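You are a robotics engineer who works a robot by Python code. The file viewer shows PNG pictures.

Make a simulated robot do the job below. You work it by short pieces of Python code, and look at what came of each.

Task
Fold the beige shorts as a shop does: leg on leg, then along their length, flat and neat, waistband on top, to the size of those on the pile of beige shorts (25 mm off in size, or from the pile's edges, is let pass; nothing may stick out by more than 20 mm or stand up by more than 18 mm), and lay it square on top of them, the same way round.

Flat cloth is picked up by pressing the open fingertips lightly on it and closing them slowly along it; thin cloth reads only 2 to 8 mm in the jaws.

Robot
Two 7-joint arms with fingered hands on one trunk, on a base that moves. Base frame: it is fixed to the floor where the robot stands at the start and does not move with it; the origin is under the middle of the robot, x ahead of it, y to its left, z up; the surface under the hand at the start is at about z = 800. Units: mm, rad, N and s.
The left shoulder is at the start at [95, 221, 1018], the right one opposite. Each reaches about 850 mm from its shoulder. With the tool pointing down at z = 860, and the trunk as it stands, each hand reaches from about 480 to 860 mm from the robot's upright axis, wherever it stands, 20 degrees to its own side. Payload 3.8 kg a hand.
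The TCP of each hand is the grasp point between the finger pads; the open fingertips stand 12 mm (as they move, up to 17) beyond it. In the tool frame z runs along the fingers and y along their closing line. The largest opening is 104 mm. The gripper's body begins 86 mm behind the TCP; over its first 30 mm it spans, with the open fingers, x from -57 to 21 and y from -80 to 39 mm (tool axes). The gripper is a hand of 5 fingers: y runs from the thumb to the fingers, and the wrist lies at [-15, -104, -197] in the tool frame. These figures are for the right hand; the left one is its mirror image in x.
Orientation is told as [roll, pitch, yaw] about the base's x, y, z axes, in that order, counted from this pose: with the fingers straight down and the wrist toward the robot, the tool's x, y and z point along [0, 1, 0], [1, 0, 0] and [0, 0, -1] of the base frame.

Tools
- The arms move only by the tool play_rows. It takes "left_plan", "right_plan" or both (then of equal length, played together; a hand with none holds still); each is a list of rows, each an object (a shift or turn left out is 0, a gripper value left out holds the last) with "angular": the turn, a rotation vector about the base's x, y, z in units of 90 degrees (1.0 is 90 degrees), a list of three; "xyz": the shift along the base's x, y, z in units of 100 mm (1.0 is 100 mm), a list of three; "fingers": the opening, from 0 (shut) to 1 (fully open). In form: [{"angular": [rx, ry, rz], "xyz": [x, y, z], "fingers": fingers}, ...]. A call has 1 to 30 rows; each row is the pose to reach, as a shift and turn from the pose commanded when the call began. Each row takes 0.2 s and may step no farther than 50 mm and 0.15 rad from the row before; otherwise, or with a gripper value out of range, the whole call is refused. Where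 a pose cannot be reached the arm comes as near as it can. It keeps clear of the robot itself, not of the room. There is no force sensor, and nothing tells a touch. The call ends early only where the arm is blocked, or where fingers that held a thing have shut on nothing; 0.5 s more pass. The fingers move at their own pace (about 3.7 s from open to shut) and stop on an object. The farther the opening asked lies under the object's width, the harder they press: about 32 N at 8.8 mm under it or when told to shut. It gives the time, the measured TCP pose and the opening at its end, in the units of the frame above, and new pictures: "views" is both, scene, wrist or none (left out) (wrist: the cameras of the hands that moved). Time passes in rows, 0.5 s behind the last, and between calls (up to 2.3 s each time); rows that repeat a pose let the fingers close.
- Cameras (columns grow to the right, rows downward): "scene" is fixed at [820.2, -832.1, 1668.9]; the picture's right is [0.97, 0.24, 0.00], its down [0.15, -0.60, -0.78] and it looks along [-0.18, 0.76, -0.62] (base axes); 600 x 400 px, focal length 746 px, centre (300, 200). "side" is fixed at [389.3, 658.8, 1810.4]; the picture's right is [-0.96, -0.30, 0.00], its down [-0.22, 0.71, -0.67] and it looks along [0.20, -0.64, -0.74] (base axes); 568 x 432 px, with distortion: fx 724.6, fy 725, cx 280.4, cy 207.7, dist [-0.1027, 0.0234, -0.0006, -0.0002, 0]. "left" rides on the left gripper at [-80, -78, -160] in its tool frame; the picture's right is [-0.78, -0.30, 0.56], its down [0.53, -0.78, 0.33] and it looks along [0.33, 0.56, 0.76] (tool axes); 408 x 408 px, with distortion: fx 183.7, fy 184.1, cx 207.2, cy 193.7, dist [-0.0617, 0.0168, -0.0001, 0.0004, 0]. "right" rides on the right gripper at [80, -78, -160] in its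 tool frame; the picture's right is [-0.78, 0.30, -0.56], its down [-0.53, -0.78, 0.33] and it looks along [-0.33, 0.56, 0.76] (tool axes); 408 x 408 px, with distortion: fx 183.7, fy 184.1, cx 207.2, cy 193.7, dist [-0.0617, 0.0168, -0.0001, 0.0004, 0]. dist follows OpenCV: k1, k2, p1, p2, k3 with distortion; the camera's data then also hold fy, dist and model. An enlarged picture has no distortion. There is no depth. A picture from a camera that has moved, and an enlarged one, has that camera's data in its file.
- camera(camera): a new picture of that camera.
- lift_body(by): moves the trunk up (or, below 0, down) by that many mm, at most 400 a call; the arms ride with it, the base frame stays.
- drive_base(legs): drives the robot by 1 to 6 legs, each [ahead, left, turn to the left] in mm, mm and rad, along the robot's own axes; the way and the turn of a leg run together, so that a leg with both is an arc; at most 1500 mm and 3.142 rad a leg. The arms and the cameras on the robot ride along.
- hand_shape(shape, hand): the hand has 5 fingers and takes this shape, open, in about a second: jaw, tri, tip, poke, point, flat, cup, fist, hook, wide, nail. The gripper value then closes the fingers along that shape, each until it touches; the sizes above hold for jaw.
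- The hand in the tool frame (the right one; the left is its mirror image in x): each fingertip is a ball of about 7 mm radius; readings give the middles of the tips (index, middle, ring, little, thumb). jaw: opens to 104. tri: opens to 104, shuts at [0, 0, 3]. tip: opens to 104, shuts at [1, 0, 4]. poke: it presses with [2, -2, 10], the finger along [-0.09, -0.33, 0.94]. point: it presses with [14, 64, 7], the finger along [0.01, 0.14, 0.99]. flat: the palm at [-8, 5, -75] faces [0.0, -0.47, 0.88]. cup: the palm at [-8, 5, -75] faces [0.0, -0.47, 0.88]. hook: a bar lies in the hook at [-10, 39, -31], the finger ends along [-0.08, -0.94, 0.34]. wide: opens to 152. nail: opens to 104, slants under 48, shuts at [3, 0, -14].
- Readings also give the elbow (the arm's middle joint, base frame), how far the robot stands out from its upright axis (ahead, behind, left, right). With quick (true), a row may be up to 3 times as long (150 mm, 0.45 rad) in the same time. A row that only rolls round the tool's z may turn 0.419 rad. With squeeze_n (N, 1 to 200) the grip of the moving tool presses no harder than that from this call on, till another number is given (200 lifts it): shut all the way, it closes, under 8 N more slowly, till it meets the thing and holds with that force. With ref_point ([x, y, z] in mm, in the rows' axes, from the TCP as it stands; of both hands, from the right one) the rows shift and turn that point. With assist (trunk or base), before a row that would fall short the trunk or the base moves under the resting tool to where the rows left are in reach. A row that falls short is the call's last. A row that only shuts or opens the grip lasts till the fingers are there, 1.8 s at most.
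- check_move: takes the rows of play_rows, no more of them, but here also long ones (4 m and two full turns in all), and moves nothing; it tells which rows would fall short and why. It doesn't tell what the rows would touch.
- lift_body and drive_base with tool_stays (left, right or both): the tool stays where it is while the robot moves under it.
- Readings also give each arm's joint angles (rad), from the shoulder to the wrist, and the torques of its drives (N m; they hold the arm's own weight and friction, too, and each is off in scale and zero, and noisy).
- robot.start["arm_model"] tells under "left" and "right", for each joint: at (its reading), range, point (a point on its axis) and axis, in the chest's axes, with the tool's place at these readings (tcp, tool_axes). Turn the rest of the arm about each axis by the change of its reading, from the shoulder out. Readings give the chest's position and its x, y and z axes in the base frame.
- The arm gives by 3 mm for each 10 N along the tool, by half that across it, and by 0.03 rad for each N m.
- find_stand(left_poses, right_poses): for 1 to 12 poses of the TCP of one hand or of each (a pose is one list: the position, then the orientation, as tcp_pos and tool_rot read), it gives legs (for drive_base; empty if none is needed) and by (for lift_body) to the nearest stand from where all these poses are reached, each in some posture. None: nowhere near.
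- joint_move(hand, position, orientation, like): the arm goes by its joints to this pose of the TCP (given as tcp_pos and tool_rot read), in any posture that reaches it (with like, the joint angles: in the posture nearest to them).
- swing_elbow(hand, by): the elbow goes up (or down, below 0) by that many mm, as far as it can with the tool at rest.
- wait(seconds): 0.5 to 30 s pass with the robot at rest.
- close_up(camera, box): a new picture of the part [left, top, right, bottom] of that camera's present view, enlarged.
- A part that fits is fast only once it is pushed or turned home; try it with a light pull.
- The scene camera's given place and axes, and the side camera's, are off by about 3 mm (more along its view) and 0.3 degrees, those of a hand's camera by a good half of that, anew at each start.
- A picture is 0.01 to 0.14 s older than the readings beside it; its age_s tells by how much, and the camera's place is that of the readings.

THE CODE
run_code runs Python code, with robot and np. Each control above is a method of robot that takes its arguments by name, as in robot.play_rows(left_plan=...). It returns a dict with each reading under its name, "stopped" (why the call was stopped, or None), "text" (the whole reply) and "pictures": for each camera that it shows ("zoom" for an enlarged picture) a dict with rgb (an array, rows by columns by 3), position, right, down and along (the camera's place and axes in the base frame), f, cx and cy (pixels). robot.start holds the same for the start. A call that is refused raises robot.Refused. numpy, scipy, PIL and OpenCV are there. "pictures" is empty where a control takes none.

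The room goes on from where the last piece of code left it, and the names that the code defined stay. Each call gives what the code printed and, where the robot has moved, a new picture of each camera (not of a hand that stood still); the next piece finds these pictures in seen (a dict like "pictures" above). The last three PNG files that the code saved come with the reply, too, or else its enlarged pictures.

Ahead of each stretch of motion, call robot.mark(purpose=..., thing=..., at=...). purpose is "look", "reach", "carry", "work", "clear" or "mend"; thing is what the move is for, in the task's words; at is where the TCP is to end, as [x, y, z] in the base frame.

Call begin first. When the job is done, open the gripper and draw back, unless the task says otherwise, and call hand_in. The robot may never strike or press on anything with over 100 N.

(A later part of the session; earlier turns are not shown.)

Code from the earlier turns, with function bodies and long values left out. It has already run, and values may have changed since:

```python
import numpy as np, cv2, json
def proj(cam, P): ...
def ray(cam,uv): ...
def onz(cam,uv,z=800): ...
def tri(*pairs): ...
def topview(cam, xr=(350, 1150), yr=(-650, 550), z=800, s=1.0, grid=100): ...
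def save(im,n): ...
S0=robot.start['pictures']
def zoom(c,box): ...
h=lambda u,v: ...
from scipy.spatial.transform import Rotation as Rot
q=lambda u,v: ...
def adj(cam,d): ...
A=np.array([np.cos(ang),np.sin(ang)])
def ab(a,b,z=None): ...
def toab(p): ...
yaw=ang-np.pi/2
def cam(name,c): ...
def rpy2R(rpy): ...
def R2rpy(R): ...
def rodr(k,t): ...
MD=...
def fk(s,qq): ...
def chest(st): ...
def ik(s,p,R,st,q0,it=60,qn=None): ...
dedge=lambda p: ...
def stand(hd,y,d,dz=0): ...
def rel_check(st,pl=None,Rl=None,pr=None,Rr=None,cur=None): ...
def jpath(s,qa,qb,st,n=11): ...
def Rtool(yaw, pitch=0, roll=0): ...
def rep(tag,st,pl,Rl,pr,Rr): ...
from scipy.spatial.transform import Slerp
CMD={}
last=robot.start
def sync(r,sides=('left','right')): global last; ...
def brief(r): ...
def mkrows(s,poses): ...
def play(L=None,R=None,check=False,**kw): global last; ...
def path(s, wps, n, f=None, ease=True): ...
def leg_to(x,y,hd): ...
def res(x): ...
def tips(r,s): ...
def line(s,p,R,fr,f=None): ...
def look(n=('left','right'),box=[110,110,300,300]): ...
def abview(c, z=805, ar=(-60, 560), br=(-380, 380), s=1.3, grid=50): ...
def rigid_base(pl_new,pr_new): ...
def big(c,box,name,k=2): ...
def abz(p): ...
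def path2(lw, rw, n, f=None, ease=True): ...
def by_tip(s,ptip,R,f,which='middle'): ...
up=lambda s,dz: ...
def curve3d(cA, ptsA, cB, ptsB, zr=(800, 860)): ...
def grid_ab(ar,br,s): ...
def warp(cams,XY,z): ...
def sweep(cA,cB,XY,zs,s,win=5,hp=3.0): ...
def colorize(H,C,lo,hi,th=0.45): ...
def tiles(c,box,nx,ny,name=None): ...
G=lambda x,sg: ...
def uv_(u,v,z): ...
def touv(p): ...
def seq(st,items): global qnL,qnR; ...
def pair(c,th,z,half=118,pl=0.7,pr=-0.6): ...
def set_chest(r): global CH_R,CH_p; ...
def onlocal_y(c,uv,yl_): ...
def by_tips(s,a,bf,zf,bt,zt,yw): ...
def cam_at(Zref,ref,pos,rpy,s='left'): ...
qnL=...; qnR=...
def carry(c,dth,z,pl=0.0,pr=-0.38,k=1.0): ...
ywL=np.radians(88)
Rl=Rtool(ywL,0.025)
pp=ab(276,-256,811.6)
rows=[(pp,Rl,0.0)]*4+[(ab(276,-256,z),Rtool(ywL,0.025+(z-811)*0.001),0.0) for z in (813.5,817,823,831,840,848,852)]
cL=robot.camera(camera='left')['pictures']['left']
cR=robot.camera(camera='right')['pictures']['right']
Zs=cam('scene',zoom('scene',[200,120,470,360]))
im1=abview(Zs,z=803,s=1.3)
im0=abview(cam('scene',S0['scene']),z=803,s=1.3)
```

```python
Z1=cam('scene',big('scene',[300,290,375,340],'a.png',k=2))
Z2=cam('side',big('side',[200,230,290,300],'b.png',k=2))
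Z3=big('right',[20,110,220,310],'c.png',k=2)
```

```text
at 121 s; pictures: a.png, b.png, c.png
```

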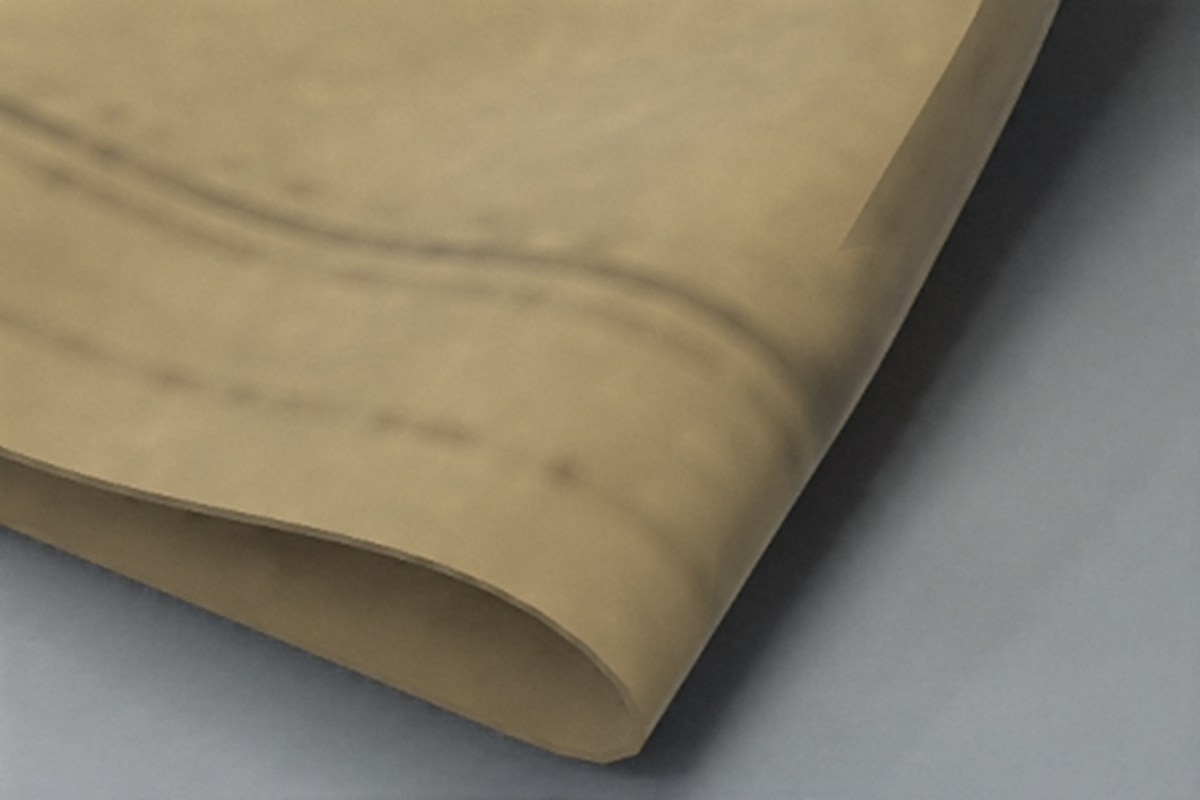

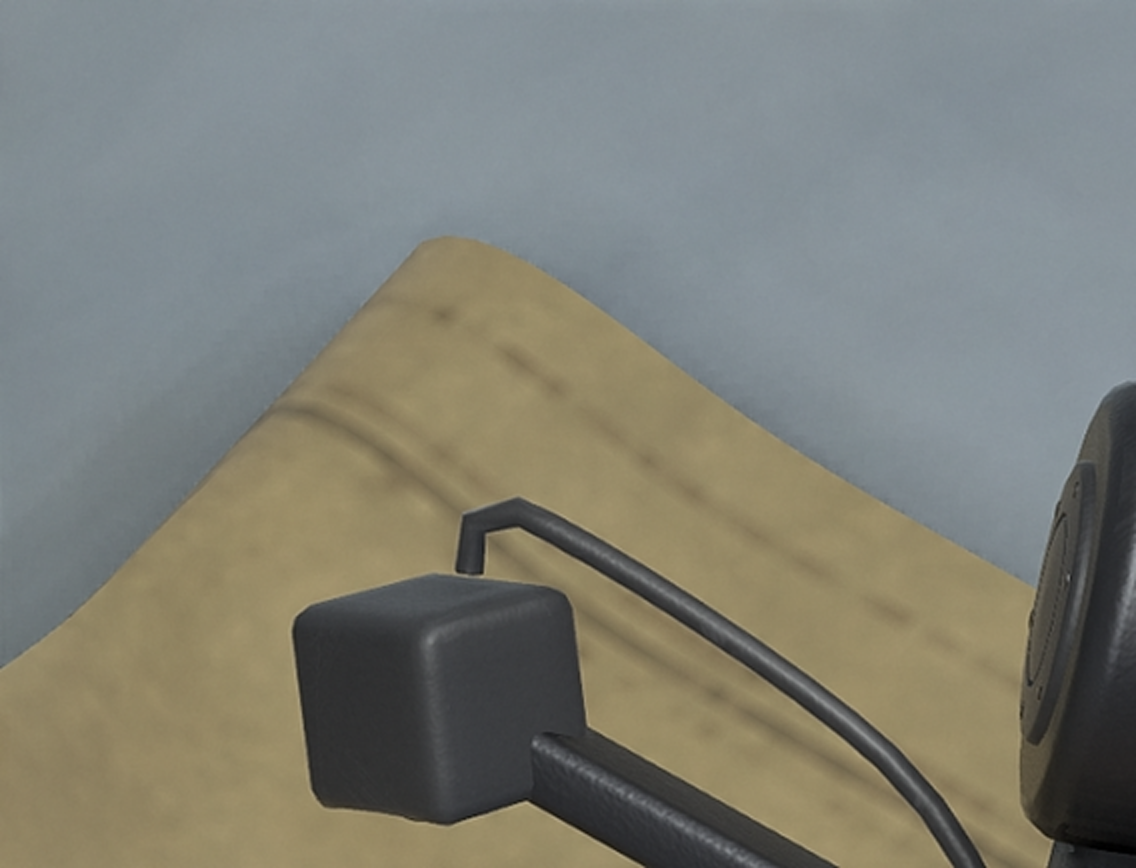

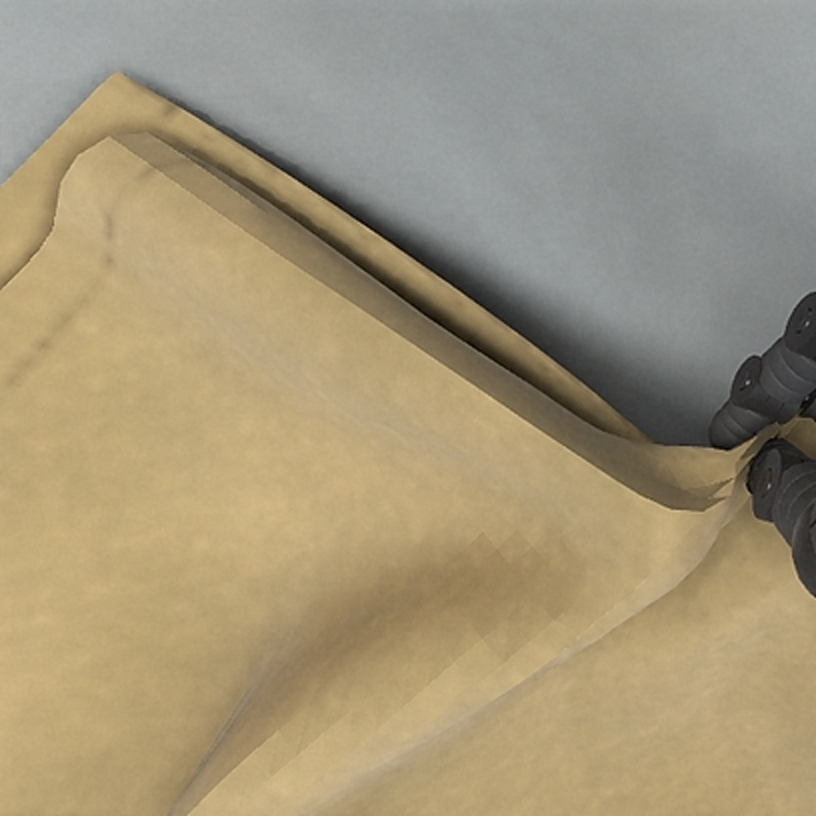

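```python
t=tri((Z1,h(563,470)),(Z2,h(443,314))); print(t, abz(t[0]) if isinstance(t,tuple) else abz(t))
for z in (805,812,818): print(z, abz(onz(Z1,h(640,735),z)), abz(onz(Z2,h(425,240),z)))
print('hem inner', abz(onz(Z3,h(118,72),803)))
print('top hem inner', [abz(onz(Z3,h(140,132),z)) for z in (812,822)])
# the initial shorts: waist edge at the centre, top layer vs bottom layer
c0=cam('scene',S0['scene'])
print(S0['scene']['rgb'].shape)
save(cv2.resize(S0['scene']['rgb'][230:400,200:500],None,fx=4,fy=4,interpolation=cv2.INTER_CUBIC),'a.png')
```

```text
(array([693.32, -61.78, 826.3 ]), [0.677462564463427, 0.6774625644632939]) [ 38. -19. 826.]
805 [ 30.  -6. 805.] [ 16.   3. 805.]
812 [ 24.  -3. 812.] [ 21.  -1. 812.]
818 [ 19.  -1. 818.] [ 24.  -4. 818.]
hem inner [446. -13. 803.]
top hem inner [array([430., -24., 812.]), array([426., -25., 822.])]
(400, 600, 3)
at 121 s; pictures: a.png
```

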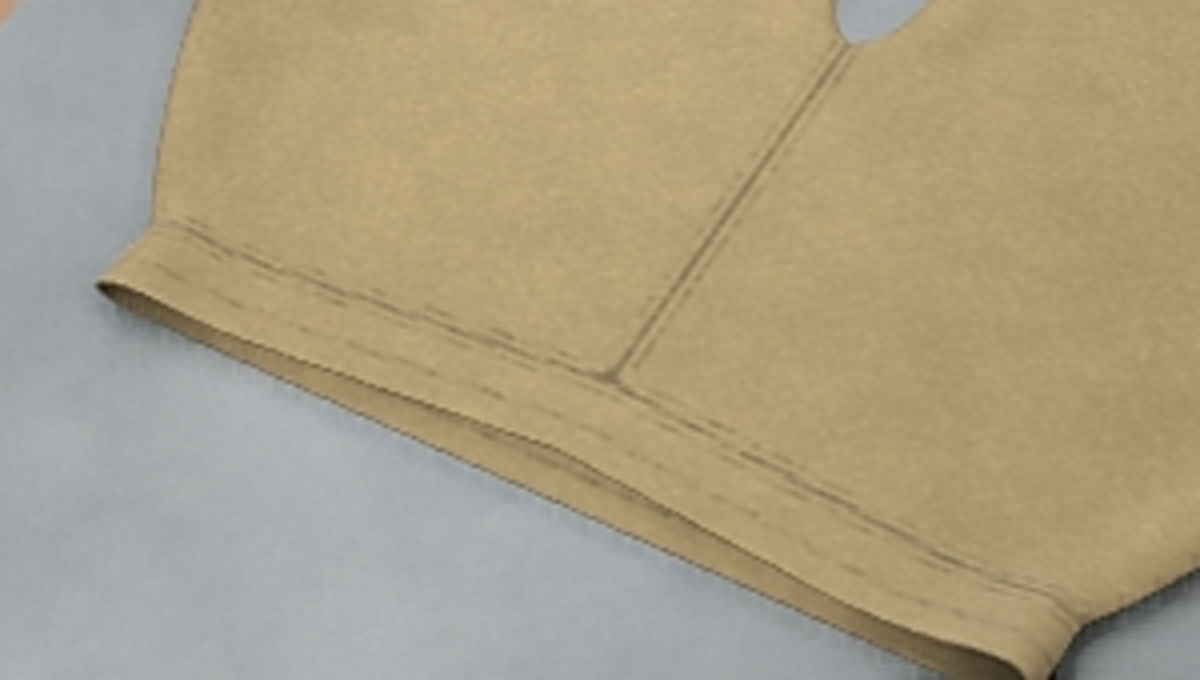

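```python
print(CMD['left'][0],CMD['right'][0],np.linalg.norm(CMD['left'][0]-CMD['right'][0]))
print(qnL,qnR)
am=robot.start['arm_model']
for s in ('left','right'):
    print(s,[j['range'] for j in am[s]['joints']] if 'joints' in am[s] else am[s])
```

```text
[534.7  234.21 852.  ] [751.6 146.9 868.8] 234.41785756154928
[ 0.35 -0.37 -0.59  2.17 -1.32 -1.98  0.79] [ 1.92  0.29 -1.69  1.12  1.48 -1.63  1.48]
left {'at': [2.41815, 1.16344, -1.3467, 2.18061, 1.61076, -1.70693, 1.02346], 'range': [[-1.15192, 2.96706], [-0.40143, 2.56563], [-2.56563, 2.56563], [0.03491, 2.51327], [-2.86234, 2.86234], [-2.00713, 2.00713], [-3.00197, 3.00197]], 'point': [[39.7, 152.1, 0.2], [39.7, 221.1, 0.2], [62.6, 301.5, 26.2], [128.8, 477.8, 111.1], [163.3, 405.1, 184.7], [207.6, 217.2, 296.4], [252.3, 217.5, 264.3]], 'axis': [[0.0, -1.0, 0.0], [-0.7497, 0.0, 0.6618], [-0.2622, -0.9182, -0.297], [0.866, -0.088, -0.4922], [-0.1989, 0.8426, -0.5006], [-0.4931, -0.5274, -0.6919], [-0.8121, -0.0061, 0.5834]], 'slides': [False, False, False, False, False, False, False], 'tcp': [366.1, 203.2, 139.2], 'tool_axes': [[-0.0097, 0.9999, -0.0032], [0.9547, 0.0102, 0.2975], [0.2975, -0.0001, -0.9547]]}
right {'at': [0.32934, 2.19964, 0.79465, 2.10033, 2.03418, -1.38125, 0.91001], 'range': [[-1.15192, 2.96706], [-0.40143, 2.56563], [-2.56563, 2.56563], [0.03491, 2.51327], [-2.86234, 2.86234], [-2.00713, 2.00713], [-3.00197, 3.00197]], 'point': [[39.7, -152.1, 0.2], [39.7, -221.1, 0.2], [23.0, -292.0, 48.9], [-1.8, -444.9, 185.6], [53.6, -378.3, 251.8], [166.7, -206.4, 337.8], [211.6, -206.6, 306.1]], 'axis': [[0.0, -1.0, 0.0], [-0.9462, 0.0, -0.3237], [-0.1904, -0.8087, 0.5565], [-0.8585, 0.4121, 0.3051], [0.5071, 0.7708, 0.3858], [0.4519, -0.6189, 0.6425], [0.8163, -0.0035, -0.5776]], 'slides': [False,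 False, False, False, False, False, False], 'tcp': [326.3, -192.0, 181.8], 'tool_axes': [[0.0066, 1.0, 0.0033], [0.9525, -0.0072, 0.3044], [0.3044, 0.0011, -0.9525]]}
at 121 s; pictures: none, as the robot has not moved
```

```python
set_chest(last)
pL1=ab(275,-259,1092); pR1=ab(256,-17,1096)
RL1=Rtool(np.radians(86),0.16); RR1=Rtool(yaw,-0.33)
L,R=path2([(ab(276,-258,880),Rtool(ywL,0.09)),(ab(275,-259,950),Rtool(np.radians(87),0.14)),(pL1,RL1)],
          [(ab(255,-19,884),Rtool(yaw,-0.37)),(ab(256,-17,954),Rtool(yaw,-0.35)),(pR1,RR1)],16,f=None)
print(np.linalg.norm(pL1-pR1))
t=play(L=L,R=R,check=True)
st=(162.5,64.2,0.208,0)
qnL=np.array(last['left_joint angles']); qnR=np.array(last['right_joint angles'])
seq(st,[(i,L[i][0],L[i][1],R[i][0],R[i][1]) for i in (2,5,8,11,15)])
```

```text
242.7776760742224
every row is in reach
left fingertips at the last pose, as now bent (base frame): [[535.0, 245.0, 1090.0], [520.0, 245.0, 1091.0], [504.0, 239.0, 1092.0], [490.0, 240.0, 1105.0], [531.0, 230.0, 1090.0]]
right fingertips at the last pose, as now bent (base frame): [[768.0, 152.0, 1087.0], [764.0, 132.0, 1086.0], [753.0, 120.0, 1093.0], [754.0, 103.0, 1105.0], [761.0, 141.0, 1096.0]]
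2 | L 0 [ 1.68  0.25 -2.05  1.8   1.32 -1.82  2.91] [ 421.  393. 1215.] | R 0 [ 1.37  0.2  -1.44  0.97  1.04 -1.4   1.31] [ 521. -116. 1142.]
5 | L 0 [ 1.92  0.18 -2.14  1.86  1.52 -1.76  2.91] [ 421.  372. 1281.] | R 0 [ 1.48  0.23 -1.51  1.03  1.14 -1.44  1.34] [ 528. -123. 1173.]
8 | L 0 [ 2.15  0.14 -2.18  1.91  1.71 -1.71  2.85] [ 402.  357. 1346.] | R 0 [ 1.63  0.24 -1.57  1.08  1.27 -1.49  1.35] [ 532. -127. 1214.]
11 | L 0 [ 2.33  0.15 -2.16  1.92  1.83 -1.73  2.76] [ 376.  353. 1389.] | R 0 [ 1.76  0.24 -1.61  1.07  1.38 -1.54  1.33] [ 530. -126. 1251.]
15 | L 0 [ 2.43  0.17 -2.13  1.91  1.9  -1.77  2.67] [ 354.  355. 1414.] | R 0 [ 1.86  0.22 -1.63  1.03  1.45 -1.59  1.3 ] [ 525. -121. 1278.]
at 121 s; pictures: scene, side
```

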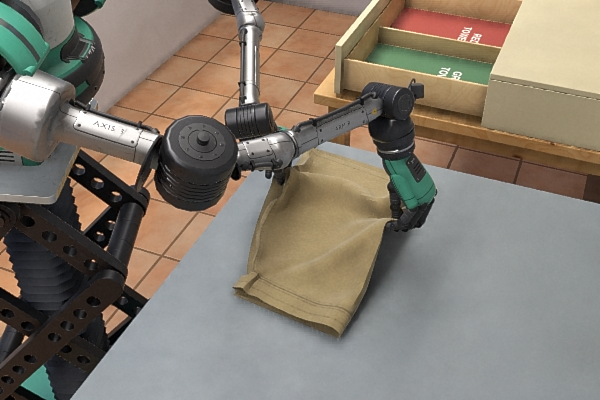

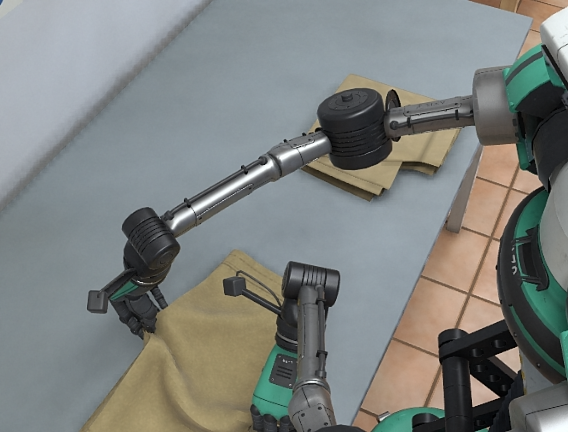

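```python
L,R=path2([(ab(276,-258,880),Rtool(ywL,0.09)),(ab(275,-259,950),Rtool(np.radians(87),0.14)),(pL1,RL1)],
          [(ab(255,-19,884),Rtool(yaw,-0.37)),(ab(256,-17,954),Rtool(yaw,-0.35)),(pR1,RR1)],20,f=None)
robot.mark(purpose='work',thing='beige shorts: fold along their length by lifting the fold line',at=[float(x) for x in pR1])
r=play(L=L,R=R)
z2=big('scene',[200,0,500,300],'a.png',k=2)
```

```text
t 125.3 stopped None base [162.5, 64.2, 0.208] chest [154.2, 62.1, 1220.3] out [660.0, 390.0, 340.0, 360.0]
left [531.1, 234.3, 1092.2] [0.003, -0.159, 1.501] w 3.7 cmd-meas [ 0.4 -0.2 -0.2] q [2.347, 0.216, -2.056, 1.908, 1.836, -1.859, 2.695] elb [365.0, 371.0, 1396.1]
   tips [[-3.2, 10.9, 3.4], [12.3, 8.7, 2.9], [26.4, 2.6, 1.2], [41.7, 4.8, -12.9], [-0.6, -5.2, 1.5]] tq [12.4, 1.52, 4.55, -3.91, -0.31, -1.13, 0.07]
right [757.8, 146.6, 1094.8] [-0.004, 0.331, -0.293] w 1.4 cmd-meas [-0.1 -0.6  1.2] q [1.616, 0.175, -1.176, 1.023, 1.025, -1.794, 1.222] elb [530.0, -109.1, 1221.0]
   tips [[7.5, 11.4, 4.9], [-12.5, 12.8, 6.4], [-28.2, 4.4, 0.4], [-43.4, 4.8, -12.8], [-3.9, 3.3, -1.7]] tq [20.59, 0.12, 5.81, 1.57, -0.44, 0.21, 0.04]
at 126 s; pictures: scene, right, left, side, a.png
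```

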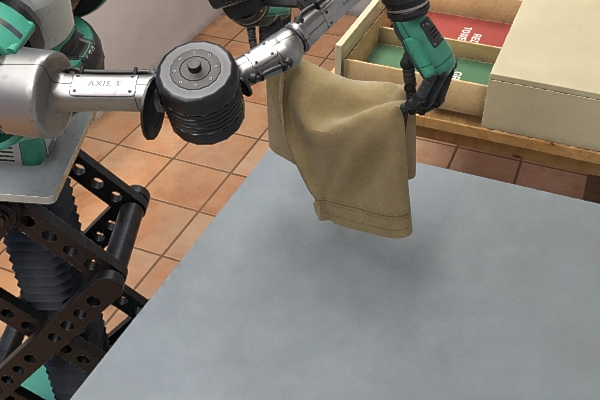

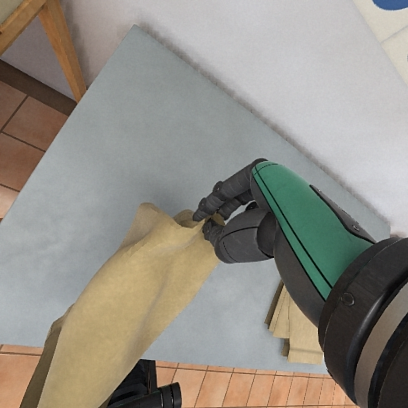

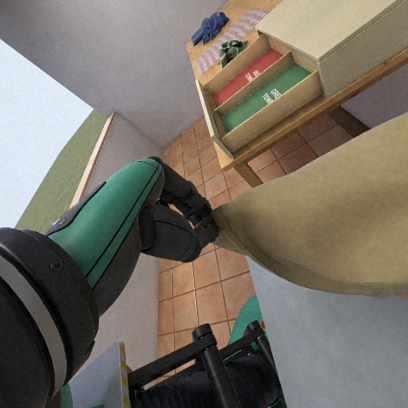

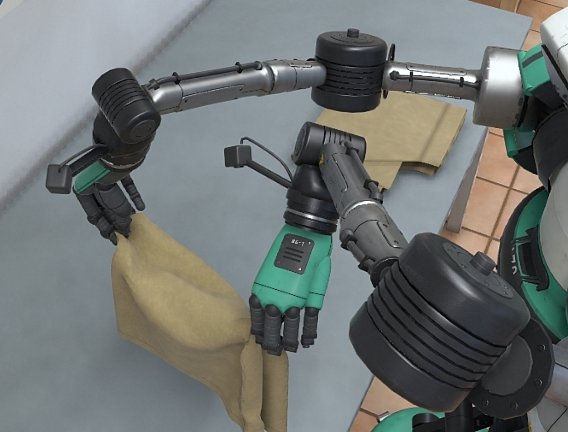

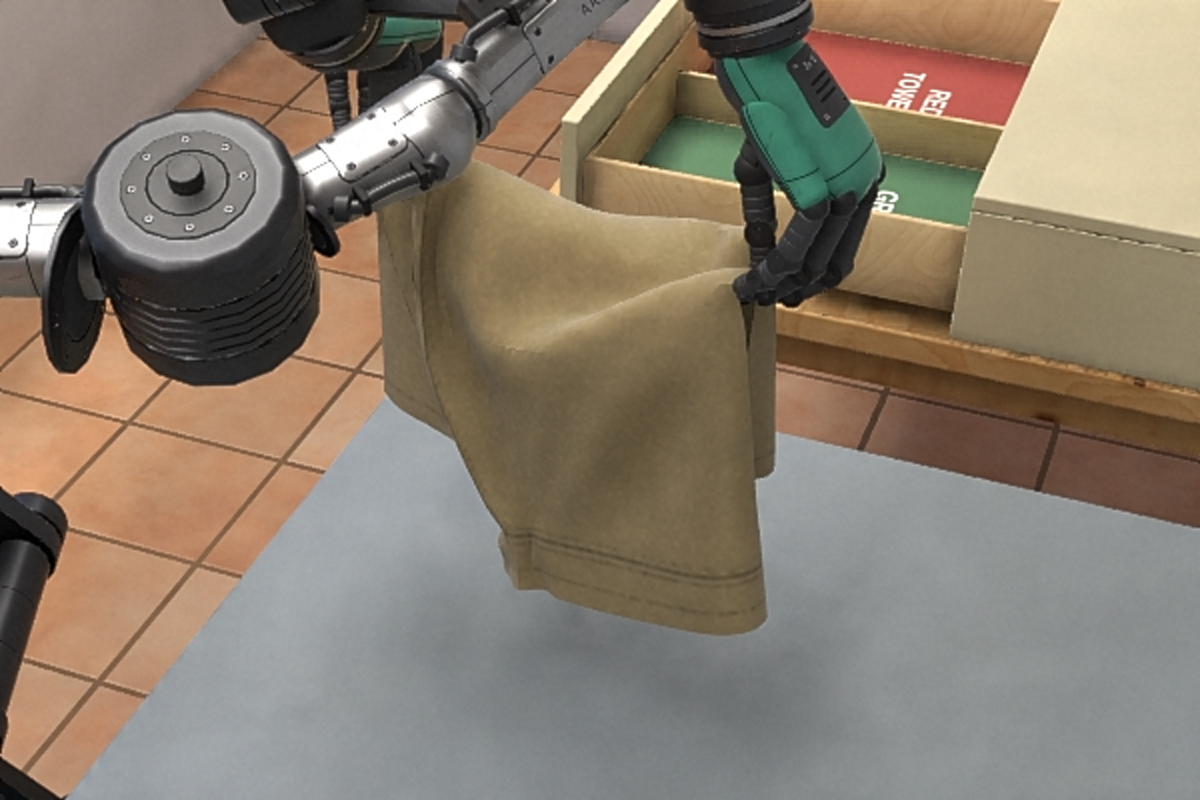

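```python
Zsc=cam('scene',big('scene',[240,40,450,250],'a.png',k=2))
Zsd=cam('side',big('side',[80,190,320,432],'b.png',k=2))
ZL=zoom('left',[170,100,408,338]); ZR=zoom('right',[10,170,248,408])
save(cv2.resize(np.hstack([ZL['rgb'],ZR['rgb']]),None,fx=2,fy=2,interpolation=cv2.INTER_CUBIC),'c.png')
```

```text
at 129 s; pictures: a.png, b.png, c.png
```

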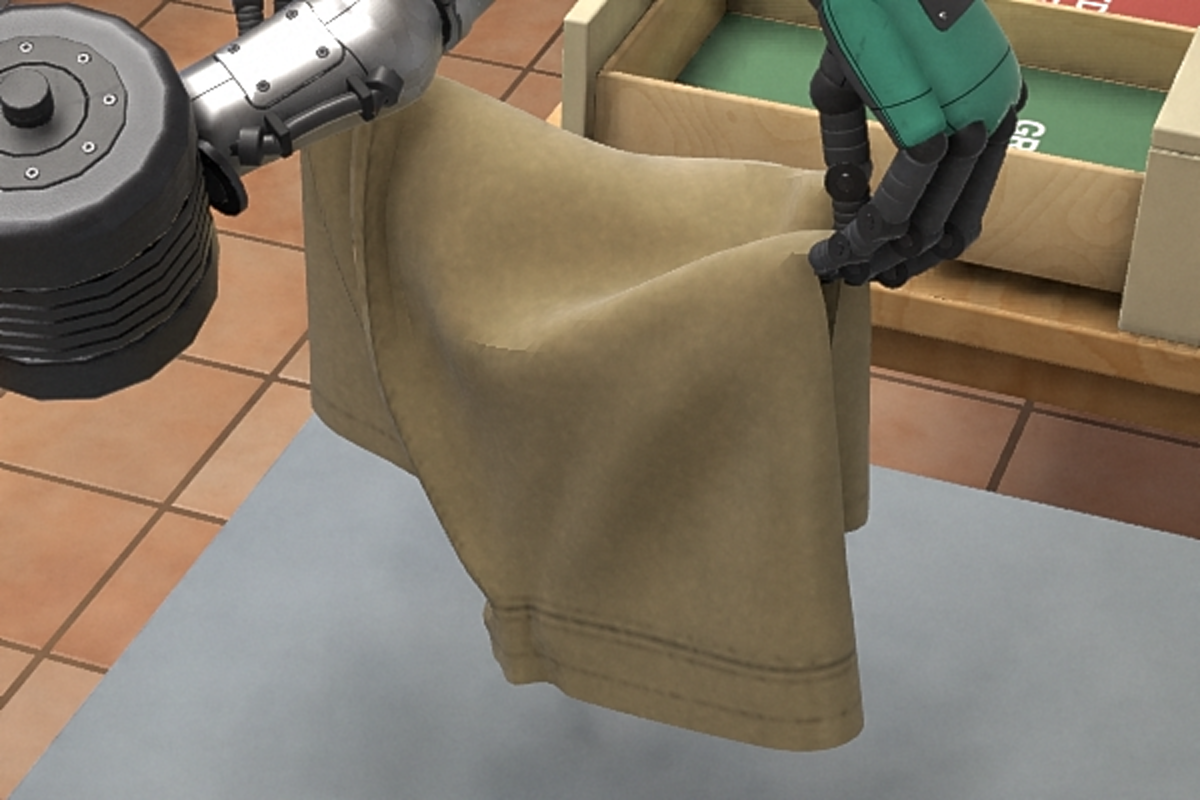

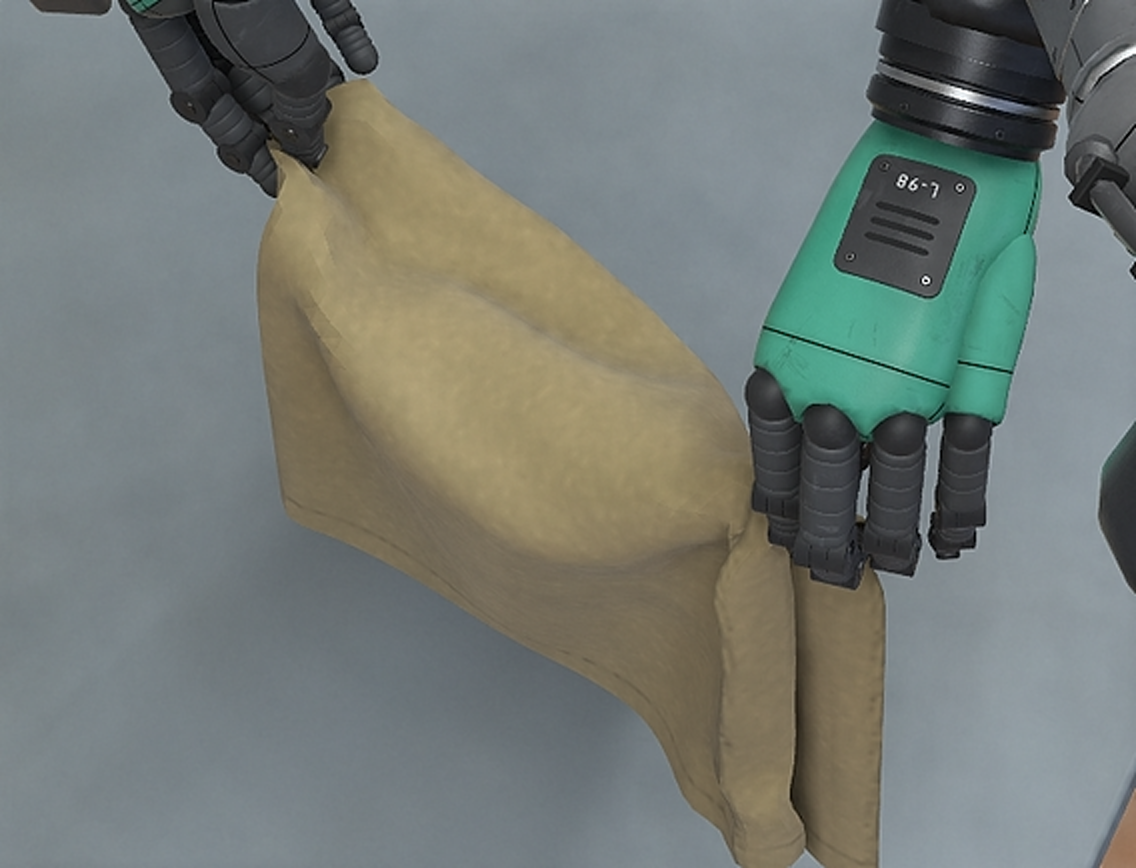

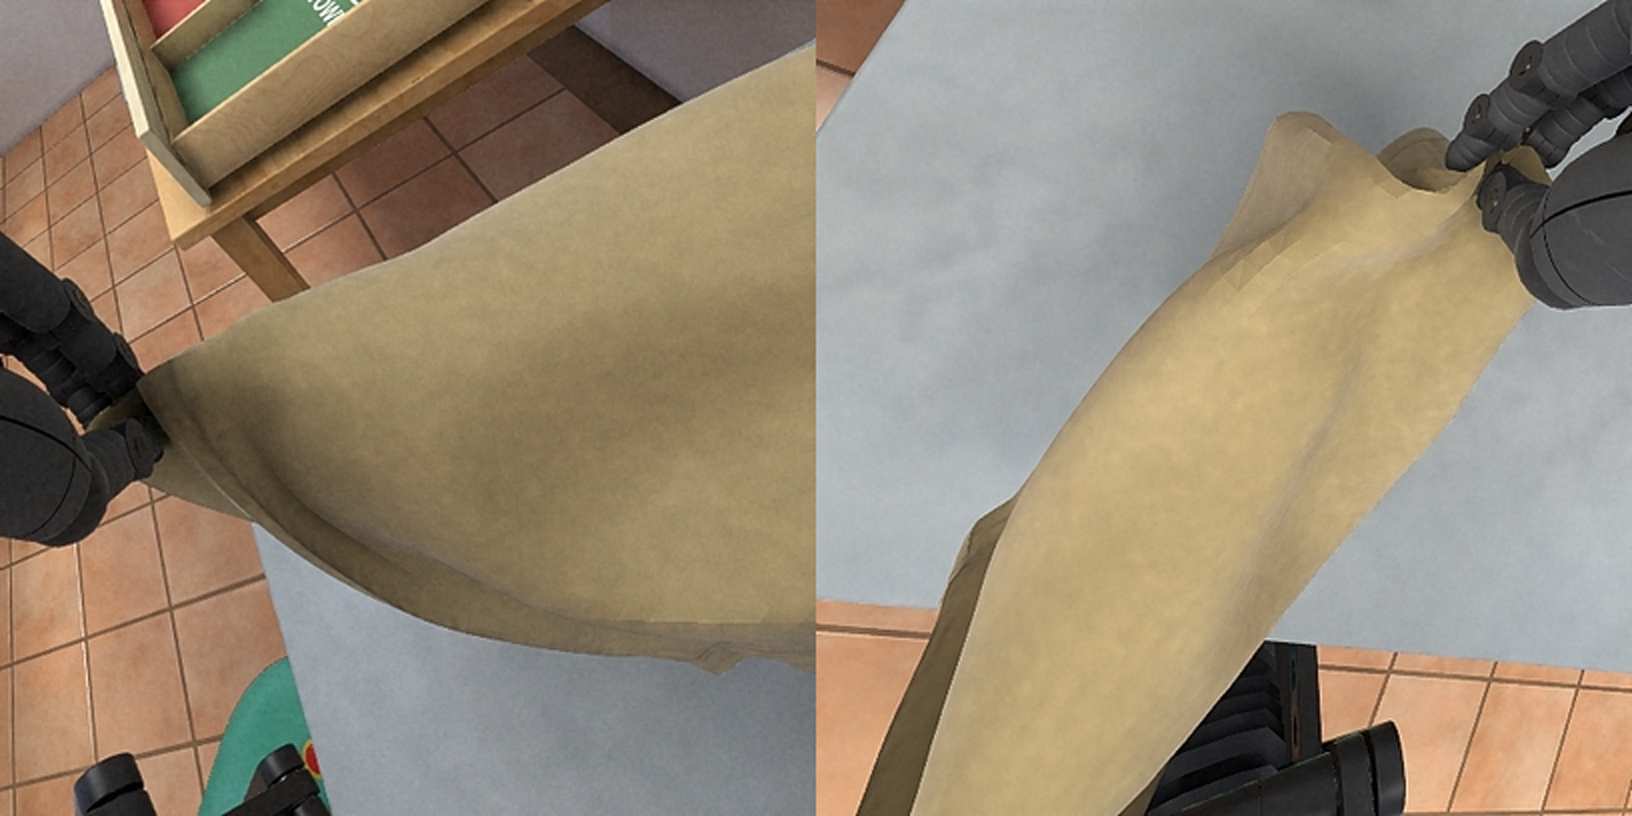

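```python
def onplane(c,uv,p0,n):
    o=np.array(c['position']); d=ray(c,uv); 
    if isinstance(d,tuple): o,d=d
    return o+d*((np.asarray(p0)-o)@n)/(d@n)
A3=np.r_[A,0]
for nm,uv in [('waist centre',(845,742)),('waist outer',(512,684)),('hem outer',(313,410)),('hem inner',(860,528))]:
    print(nm,[np.round(abz(onplane(Zsc,h(*uv),ab(a,0,800),A3))) for a in (225,250,275,300)])
print('hem inner tri', tri((Zsc,h(860,528)),(Zsd,h(288,515))))
print(abz(tri((Zsc,h(860,528)),(Zsd,h(288,515)))[0]))
set_chest(last)
def poses(u,z,vc=-366,sp=249,pl=0.1,pr=-0.33,du=8,dz=3,yl_=-5,roll=0):
    return uv_(u-du/2,vc+sp/2,z),Rtool(np.radians(yl_),pl),uv_(u+du/2,vc-sp/2,z+dz),Rtool(np.radians(-98.8),pr,roll)
for d in (300,350):
    st=stand(-9,-335,d); print('stand',np.round(st,3),touv(np.array([st[0],st[1],0])))
    qnL=np.array(last['left_joint angles']); qnR=np.array(last['right_joint angles'])
    seq(st,[('mid',*poses(480,1110,pl=0.2,yl_=30)),('410',*poses(410,1110,pl=0.2)),('400',*poses(400,1075,pl=0.2)),('500',*poses(500,1025,pl=0.0)),('600',*poses(600,930,pl=-0.3)),('696',*poses(696,852,pl=-0.55))])
```

```text
waist centre [array([225.,  17., 872.]), array([250.,   8., 849.]), array([275.,  -1., 827.]), array([300., -10., 804.])]
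waist outer [array([ 225., -145.,  836.]), array([ 250., -159.,  813.]), array([ 275., -172.,  789.]), array([ 300., -185.,  766.])]
hem outer [array([ 225., -249.,  952.]), array([ 250., -266.,  932.]), array([ 275., -282.,  911.]), array([ 300., -298.,  891.])]
hem inner [array([225.,  12., 984.]), array([250.,   3., 965.]), array([275.,  -6., 945.]), array([300., -14., 926.])]
hem inner tri (array([773.09, 194.36, 921.02]), [0.5879533692784548, 0.5879533692785606])
[307. -16. 921.]
stand [  39.57 -335.     -0.16    0.  ] [  90.9 -324.8    0. ]
mid | L 0 [ 2.4   0.41 -1.95  2.24  1.49 -1.74  2.34] [ 327.  -63. 1400.] | R 0 [ 2.3   0.81 -1.94  2.04  1.88 -1.78  2.68] [ 184. -777. 1345.]
410 | L 36 [ 2.3   0.66 -1.72  2.48  1.4  -1.64  1.87] [ 327.    0. 1365.] | R 0 [ 2.39  0.91 -1.93  2.28  1.97 -1.79  2.83] [ 154. -794. 1347.]
400 | L 47 [ 2.26  0.55 -1.81  2.48  1.34 -1.64  1.99] [ 342.  -28. 1363.] | R 0 [ 2.31  0.94 -1.94  2.36  1.89 -1.74  2.89] [ 160. -800. 1330.]
500 | L 0 [ 1.76  0.83 -1.66  2.34  0.97 -1.53  1.61] [ 350.   38. 1240.] | R 0 [ 2.03  0.82 -1.9   2.03  1.66 -1.71  2.72] [ 211. -782. 1292.]
600 | L 0 [ 1.46  0.63 -1.54  1.7   1.09 -1.38  1.18] [ 374.  -14. 1172.] | R 0 [ 1.64  0.64 -1.74  1.57  1.38 -1.65  2.51] [ 261. -747. 1211.]
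696 | L 0 [ 1.33  0.09 -1.33  0.56  1.18 -1.34  0.54] [ 382. -168. 1135.] | R 0 [ 1.36  0.3  -1.5   0.86  1.11 -1.56  2.16] [ 300. -659. 1140.]
stand [ -11.12 -335.     -0.16    0.  ] [  40.8 -332.7    0. ]
mid | L 0 [ 2.3   0.46 -1.95  2.11  1.37 -1.74  2.2 ] [ 292.  -54. 1376.] | R 0 [ 2.24  0.7  -1.94  1.83  1.85 -1.77  2.58] [ 161. -756. 1344.]
410 | L 14 [ 2.13  0.82 -1.7   2.48  1.17 -1.61  1.73] [ 279.   38. 1318.] | R 0 [ 2.33  0.81 -1.94  2.1   1.92 -1.77  2.74] [ 129. -777. 1350.]
400 | L 25 [ 2.09  0.75 -1.77  2.48  1.11 -1.61  1.81] [ 292.   22. 1312.] | R 0 [ 2.26  0.84 -1.95  2.18  1.85 -1.73  2.8 ] [ 134. -784. 1332.]
500 | L 0 [ 1.69  0.82 -1.6   2.18  0.95 -1.47  1.46] [ 302.   35. 1226.] | R 0 [ 1.99  0.71 -1.89  1.81  1.65 -1.7   2.62] [ 185. -760. 1290.]
600 | L 0 [ 1.44  0.55 -1.49  1.47  1.11 -1.35  1.03] [ 331.  -38. 1167.] | R 0 [ 1.61  0.49 -1.71  1.3   1.37 -1.64  2.38] [ 235. -712. 1205.]
696 | L 34 [ 1.37  0.01 -1.37  0.36  1.23 -1.27  0.43] [ 330. -190. 1144.] | R 13 [ 1.4  -0.11 -1.4   0.1   1.03 -1.41  1.83] [ 271. -543. 1154.]
at 129 s; pictures: none, as the robot has not moved
```

```python
def marg(s,q_):
    m=MD[s]['rng']; return min(np.min(q_-m[:,0]),np.min(m[:,1]-q_))
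its=[('mid',poses(480,1110,pl=0.2,yl_=30,dz=-20)),('410',poses(410,1115,pl=0.0,dz=-20)),('400',poses(400,1085,pl=0.0,dz=-20)),('500',poses(500,1035,pl=-0.1,dz=-15)),('600',poses(600,935,pl=-0.3,dz=-8)),('696',poses(696,852,pl=-0.5)),('720',poses(720,852,pl=-0.5))]
for hd in (-9,-16):
  for y in (-330,-290,-250):
    for d in (290,320):
      for dz in (0,-80):
        st=stand(hd,y,d,dz); qL=np.array(last['left_joint angles']); qR=np.array(last['right_joint angles']); o=[]
        for tag,(pl,Rl_,pr,Rr_) in its:
            a=ik('left',pl,Rl_,st,qL,it=40); b=ik('right',pr,Rr_,st,qR,it=40); qL,qR=a[0],b[0]
            o.append('%s %.0f/%.2f %.0f/%.2f'%(tag,a[1],marg('left',qL),b[1],marg('right',qR)))
        print(hd,y,d,dz,' | '.join(o[1:]))
```

```text
-9 -330 290 0 410 15/0.03 0/0.15 | 400 27/0.03 0/0.09 | 500 0/0.22 0/0.27 | 600 0/0.63 0/0.36 | 696 0/0.61 0/0.45 | 720 0/0.44 0/0.46
-9 -330 290 -80 410 0/0.10 0/0.11 | 400 3/0.03 0/0.15 | 500 0/0.28 0/0.23 | 600 0/0.57 0/0.32 | 696 0/0.60 0/0.38 | 720 0/0.55 0/0.38
-9 -330 320 0 410 2/0.03 0/0.20 | 400 13/0.03 0/0.15 | 500 0/0.31 0/0.31 | 600 0/0.65 0/0.37 | 696 0/0.31 0/0.48 | 720 21/0.33 6/0.04
-9 -330 320 -80 410 0/0.16 0/0.13 | 400 0/0.08 0/0.17 | 500 0/0.37 0/0.24 | 600 0/0.58 0/0.32 | 696 0/0.53 0/0.38 | 720 8/0.03 0/0.40
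-9 -290 290 0 410 0/0.04 0/0.13 | 400 9/0.03 0/0.07 | 500 0/0.29 0/0.25 | 600 0/0.63 0/0.36 | 696 0/0.48 0/0.47 | 720 2/0.16 0/0.47
-9 -290 290 -80 410 0/0.18 0/0.03 | 400 0/0.10 0/0.06 | 500 0/0.35 0/0.18 | 600 0/0.57 0/0.31 | 696 0/0.56 0/0.39 | 720 0/0.41 0/0.39
-9 -290 320 0 410 0/0.10 0/0.16 | 400 0/0.05 0/0.18 | 500 0/0.38 0/0.27 | 600 0/0.64 0/0.37 | 696 7/0.27 0/0.49 | 720 29/0.33 2/0.16
-9 -290 320 -80 410 0/0.24 0/0.05 | 400 0/0.15 0/0.09 | 500 0/0.44 0/0.20 | 600 0/0.58 0/0.32 | 696 0/0.38 0/0.40 | 720 17/0.33 0/0.41
-9 -250 290 0 410 0/0.14 0/0.04 | 400 0/0.09 0/0.05 | 500 0/0.38 0/0.22 | 600 0/0.62 0/0.37 | 696 0/0.31 0/0.48 | 720 15/0.25 0/0.49
-9 -250 290 -80 410 0/0.27 0/0.03 | 400 0/0.20 0/0.03 | 500 0/0.44 0/0.13 | 600 0/0.57 0/0.30 | 696 0/0.42 0/0.40 | 720 1/0.16 0/0.40
-9 -250 320 0 410 0/0.20 0/0.08 | 400 0/0.15 0/0.11 | 500 0/0.47 0/0.24 | 600 0/0.64 0/0.38 | 696 19/0.27 0/0.51 | 720 39/0.28 0/0.17
-9 -250 320 -80 410 0/0.33 0/0.03 | 400 0/0.25 0/0.03 | 500 0/0.50 0/0.16 | 600 0/0.58 0/0.31 | 696 4/0.21 0/0.41 | 720 27/0.27 0/0.42
-16 -330 290 0 410 29/0.03 0/0.22 | 400 41/0.03 0/0.17 | 500 0/0.12 0/0.33 | 600 0/0.62 0/0.38 | 696 0/0.69 0/0.47 | 720 0/0.69 3/0.16
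-16 -330 290 -80 410 0/0.04 0/0.18 | 400 16/0.03 0/0.23 | 500 0/0.19 0/0.29 | 600 0/0.54 0/0.35 | 696 0/0.59 0/0.38 | 720 0/0.59 0/0.39
-16 -330 320 0 410 17/0.03 0/0.27 | 400 29/0.03 0/0.22 | 500 0/0.21 0/0.35 | 600 0/0.64 0/0.39 | 696 0/0.70 10/0.06 | 720 0/0.42 29/0.06
-16 -330 320 -80 410 0/0.09 0/0.19 | 400 5/0.03 0/0.24 | 500 0/0.27 0/0.29 | 600 0/0.56 0/0.34 | 696 0/0.60 0/0.33 | 720 0/0.60 19/0.33
-16 -290 290 0 410 11/0.03 0/0.22 | 400 22/0.03 0/0.16 | 500 0/0.20 0/0.31 | 600 0/0.61 0/0.38 | 696 0/0.69 0/0.49 | 720 0/0.63 0/0.24
-16 -290 290 -80 410 0/0.12 0/0.11 | 400 0/0.03 0/0.15 | 500 0/0.26 0/0.25 | 600 0/0.54 0/0.34 | 696 0/0.59 0/0.40 | 720 0/0.58 0/0.40
-16 -290 320 0 410 1/0.03 0/0.24 | 400 12/0.03 0/0.26 | 500 0/0.28 0/0.32 | 600 0/0.63 0/0.39 | 696 0/0.61 5/0.08 | 720 2/0.16 25/0.08
-16 -290 320 -80 410 0/0.17 0/0.14 | 400 0/0.08 0/0.17 | 500 0/0.34 0/0.26 | 600 0/0.56 0/0.34 | 696 0/0.59 0/0.42 | 720 0/0.51 15/0.33
-16 -250 290 0 410 0/0.08 0/0.14 | 400 1/0.03 0/0.15 | 500 0/0.29 0/0.28 | 600 0/0.60 0/0.39 | 696 0/0.61 0/0.50 | 720 0/0.48 0/0.34
-16 -250 290 -80 410 0/0.21 0/0.04 | 400 0/0.14 0/0.07 | 500 0/0.35 0/0.21 | 600 0/0.55 0/0.33 | 696 0/0.59 0/0.41 | 720 0/0.58 0/0.42
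-16 -250 320 0 410 0/0.12 0/0.18 | 400 0/0.07 0/0.20 | 500 0/0.37 0/0.30 | 600 0/0.62 0/0.40 | 696 0/0.45 2/0.16 | 720 15/0.33 24/0.03
-16 -250 320 -80 410 0/0.26 0/0.08 | 400 0/0.18 0/0.11 | 500 0/0.42 0/0.23 | 600 0/0.56 0/0.34 | 696 0/0.56 0/0.43 | 720 1/0.16 13/0.03
at 129 s; pictures: none, as the robot has not moved
```

```python
ST=stand(-14,-262,300); print(ST, leg_to(*ST[:3]))
def to_now(p,R_,st=ST):
    x0,y0,h0=last['robot x, y, heading']; Rz=rodr([0,0,1],h0-st[2])
    return np.array([x0,y0,0])+Rz@(np.asarray(p)-[st[0],st[1],0]), Rz@R_
pl_,Rl_,pr_,Rr_=poses(420,1122,pl=0.02,dz=-18,sp=248,du=14)
TL=to_now(pl_,Rl_); TR=to_now(pr_,Rr_)
print(TL[0],TR[0],np.linalg.norm(TL[0]-TR[0]))
def pairrows(TL,TR,n,ease=0.65,bow=0):
    (pl0,Rl0),(pr0,Rr0)=CMD['left'],CMD['right']
    def dec(a,b):
        d=b-a; return np.r_[(a+b)/2,np.hypot(d[0],d[1]),np.arctan2(d[1],d[0]),d[2]]
    s0,s1=dec(pl0,pr0),dec(TL[0],TR[0]); t=np.arange(1,n+1)/n; t=np.clip((1-ease)*t+ease*(0.5-0.5*np.cos(np.pi*t)),0,1)
    sL=Slerp([0,1],Rot.from_matrix([Rl0,TL[1]])); sR=Slerp([0,1],Rot.from_matrix([Rr0,TR[1]])); L=[];R=[]
    for k in t:
        s=s0+(s1-s0)*k; d=np.array([s[3]*np.cos(s[4]),s[3]*np.sin(s[4]),s[5]])/2
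        L.append((s[:3]-d,sL(k).as_matrix(),None)); R.append((s[:3]+d,sR(k).as_matrix(),None))
    return L,R
L,R=pairrows(TL,TR,18)
t=play(L=L,R=R,check=True)
st=(162.5,64.2,0.208,0)
qnL=np.array(last['left_joint angles']); qnR=np.array(last['right_joint angles'])
seq(st,[(i,L[i][0],L[i][1],R[i][0],R[i][1]) for i in (2,5,8,11,14,17)])
# hand cameras: distance between them and to the other hand
for i in (0,5,8,11,17):
    cl=L[i][0]+L[i][1]@np.array([-80,-78,-160]); cr=R[i][0]+R[i][1]@np.array([80,-78,-160]); wr=R[i][0]+R[i][1]@np.array([-15,-104,-197])
    print(i,cl.round(),cr.round(),np.linalg.norm(cl-cr).round(),np.linalg.norm(cl-wr).round())
```

```text
(np.float64(51.65076396037483), -262, np.float64(-0.24434609527920614), 0) [-105.80295087335969, -330.97508201322023, -0.4523460952792061]
[ 467.27  166.74 1122.  ] [ 553.24  -66.3  1104.  ] 249.04618045655704
every row is in reach
left fingertips at the last pose, as now bent (base frame): [[478.0, 168.0, 1118.0], [471.0, 181.0, 1119.0], [460.0, 193.0, 1121.0], [456.0, 208.0, 1134.0], [462.0, 165.0, 1121.0]]
right fingertips at the last pose, as now bent (base frame): [[563.0, -72.0, 1095.0], [545.0, -79.0, 1094.0], [527.0, -77.0, 1101.0], [515.0, -87.0, 1113.0], [551.0, -71.0, 1104.0]]
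2 | L 0 [ 2.45  0.21 -2.09  1.99  1.85 -1.76  2.62] [ 348.  367. 1417.] | R 0 [ 1.91  0.33 -1.68  1.21  1.5  -1.6   1.46] [ 523. -154. 1289.]
5 | L 0 [ 2.45  0.3  -2.01  2.12  1.76 -1.74  2.53] [ 338.  388. 1416.] | R 0 [ 1.99  0.49 -1.75  1.47  1.56 -1.64  1.71] [ 513. -202. 1304.]
8 | L 0 [ 2.42  0.4  -1.91  2.25  1.66 -1.71  2.38] [ 330.  416. 1407.] | R 0 [ 2.08  0.67 -1.81  1.74  1.63 -1.69  2.  ] [ 493. -254. 1316.]
11 | L 0 [ 2.38  0.5  -1.81  2.35  1.58 -1.68  2.21] [ 325.  440. 1393.] | R 0 [ 2.17  0.84 -1.85  1.97  1.69 -1.75  2.27] [ 467. -300. 1319.]
14 | L 0 [ 2.32  0.56 -1.72  2.4   1.52 -1.63  2.05] [ 323.  457. 1379.] | R 0 [ 2.23  0.97 -1.87  2.14  1.75 -1.82  2.47] [ 443. -333. 1315.]
17 | L 0 [ 2.29  0.59 -1.67  2.42  1.5  -1.6   1.96] [ 323.  465. 1370.] | R 0 [ 2.26  1.05 -1.87  2.23  1.79 -1.86  2.59] [ 428. -351. 1309.]
0 [ 599.  124. 1238.] [ 758.  223. 1273.] 190.0 141.0
5 [ 547.  100. 1248.] [ 732.  161. 1275.] 197.0 143.0
8 [ 503.   84. 1258.] [ 704.  105. 1277.] 203.0 145.0
11 [ 464.   73. 1268.] [ 672.   48. 1278.] 210.0 148.0
17 [ 420.   63. 1280.] [ 623.  -22. 1281.] 220.0 155.0
at 129 s; pictures: scene, side
```

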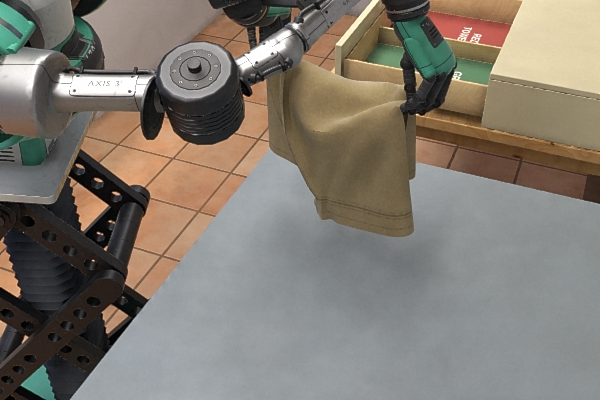

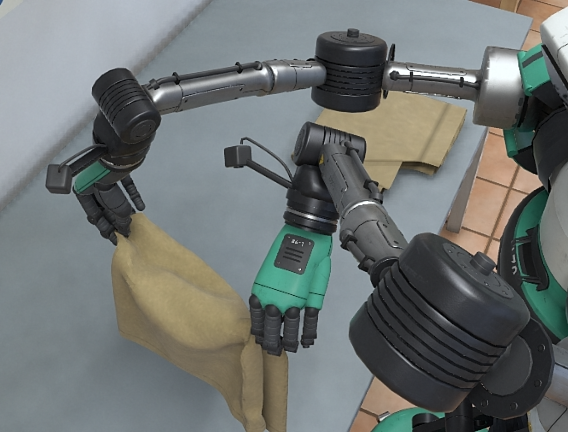

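```python
robot.mark(purpose='carry',thing='beige shorts to the pile',at=[float(x) for x in uv_(700,-490,855)])
r=play(L=L,R=R)
Zsc=cam('scene',big('scene',[180,40,450,300],'a.png',k=2))
```

```text
t 132.5 stopped None base [162.5, 64.2, 0.208] chest [153.7, 61.8, 1220.5] out [380.0, 390.0, 420.0, 530.0]
left [466.8, 167.1, 1121.6] [-0.002, -0.021, 0.368] w 3.2 cmd-meas [ 0.5 -0.4  0.4] q [2.468, 0.564, -1.813, 2.423, 1.574, -1.459, 1.967] elb [298.9, 453.1, 1405.9]
   tips [[-3.2, 10.9, 3.4], [12.7, 7.8, 3.2], [26.4, 2.6, 1.2], [41.7, 4.8, -12.9], [-0.5, -4.6, 0.5]] tq [9.36, -0.45, 4.52, -4.28, -0.68, -0.66, 0.08]
right [552.5, -66.4, 1103.4] [0.002, 0.326, -1.272] w 0.9 cmd-meas [0.7 0.1 0.6] q [2.187, 1.061, -1.791, 2.236, 1.77, -1.89, 2.606] elb [432.1, -351.0, 1298.8]
   tips [[6.5, 11.2, 4.9], [-13.3, 13.3, 6.2], [-27.9, 5.6, 1.0], [-43.4, 4.8, -12.8], [-4.5, 4.1, -1.2]] tq [10.52, -2.85, 6.18, -3.12, -0.17, -0.76, 0.05]
at 133 s; pictures: scene, right, left, side, a.png
```

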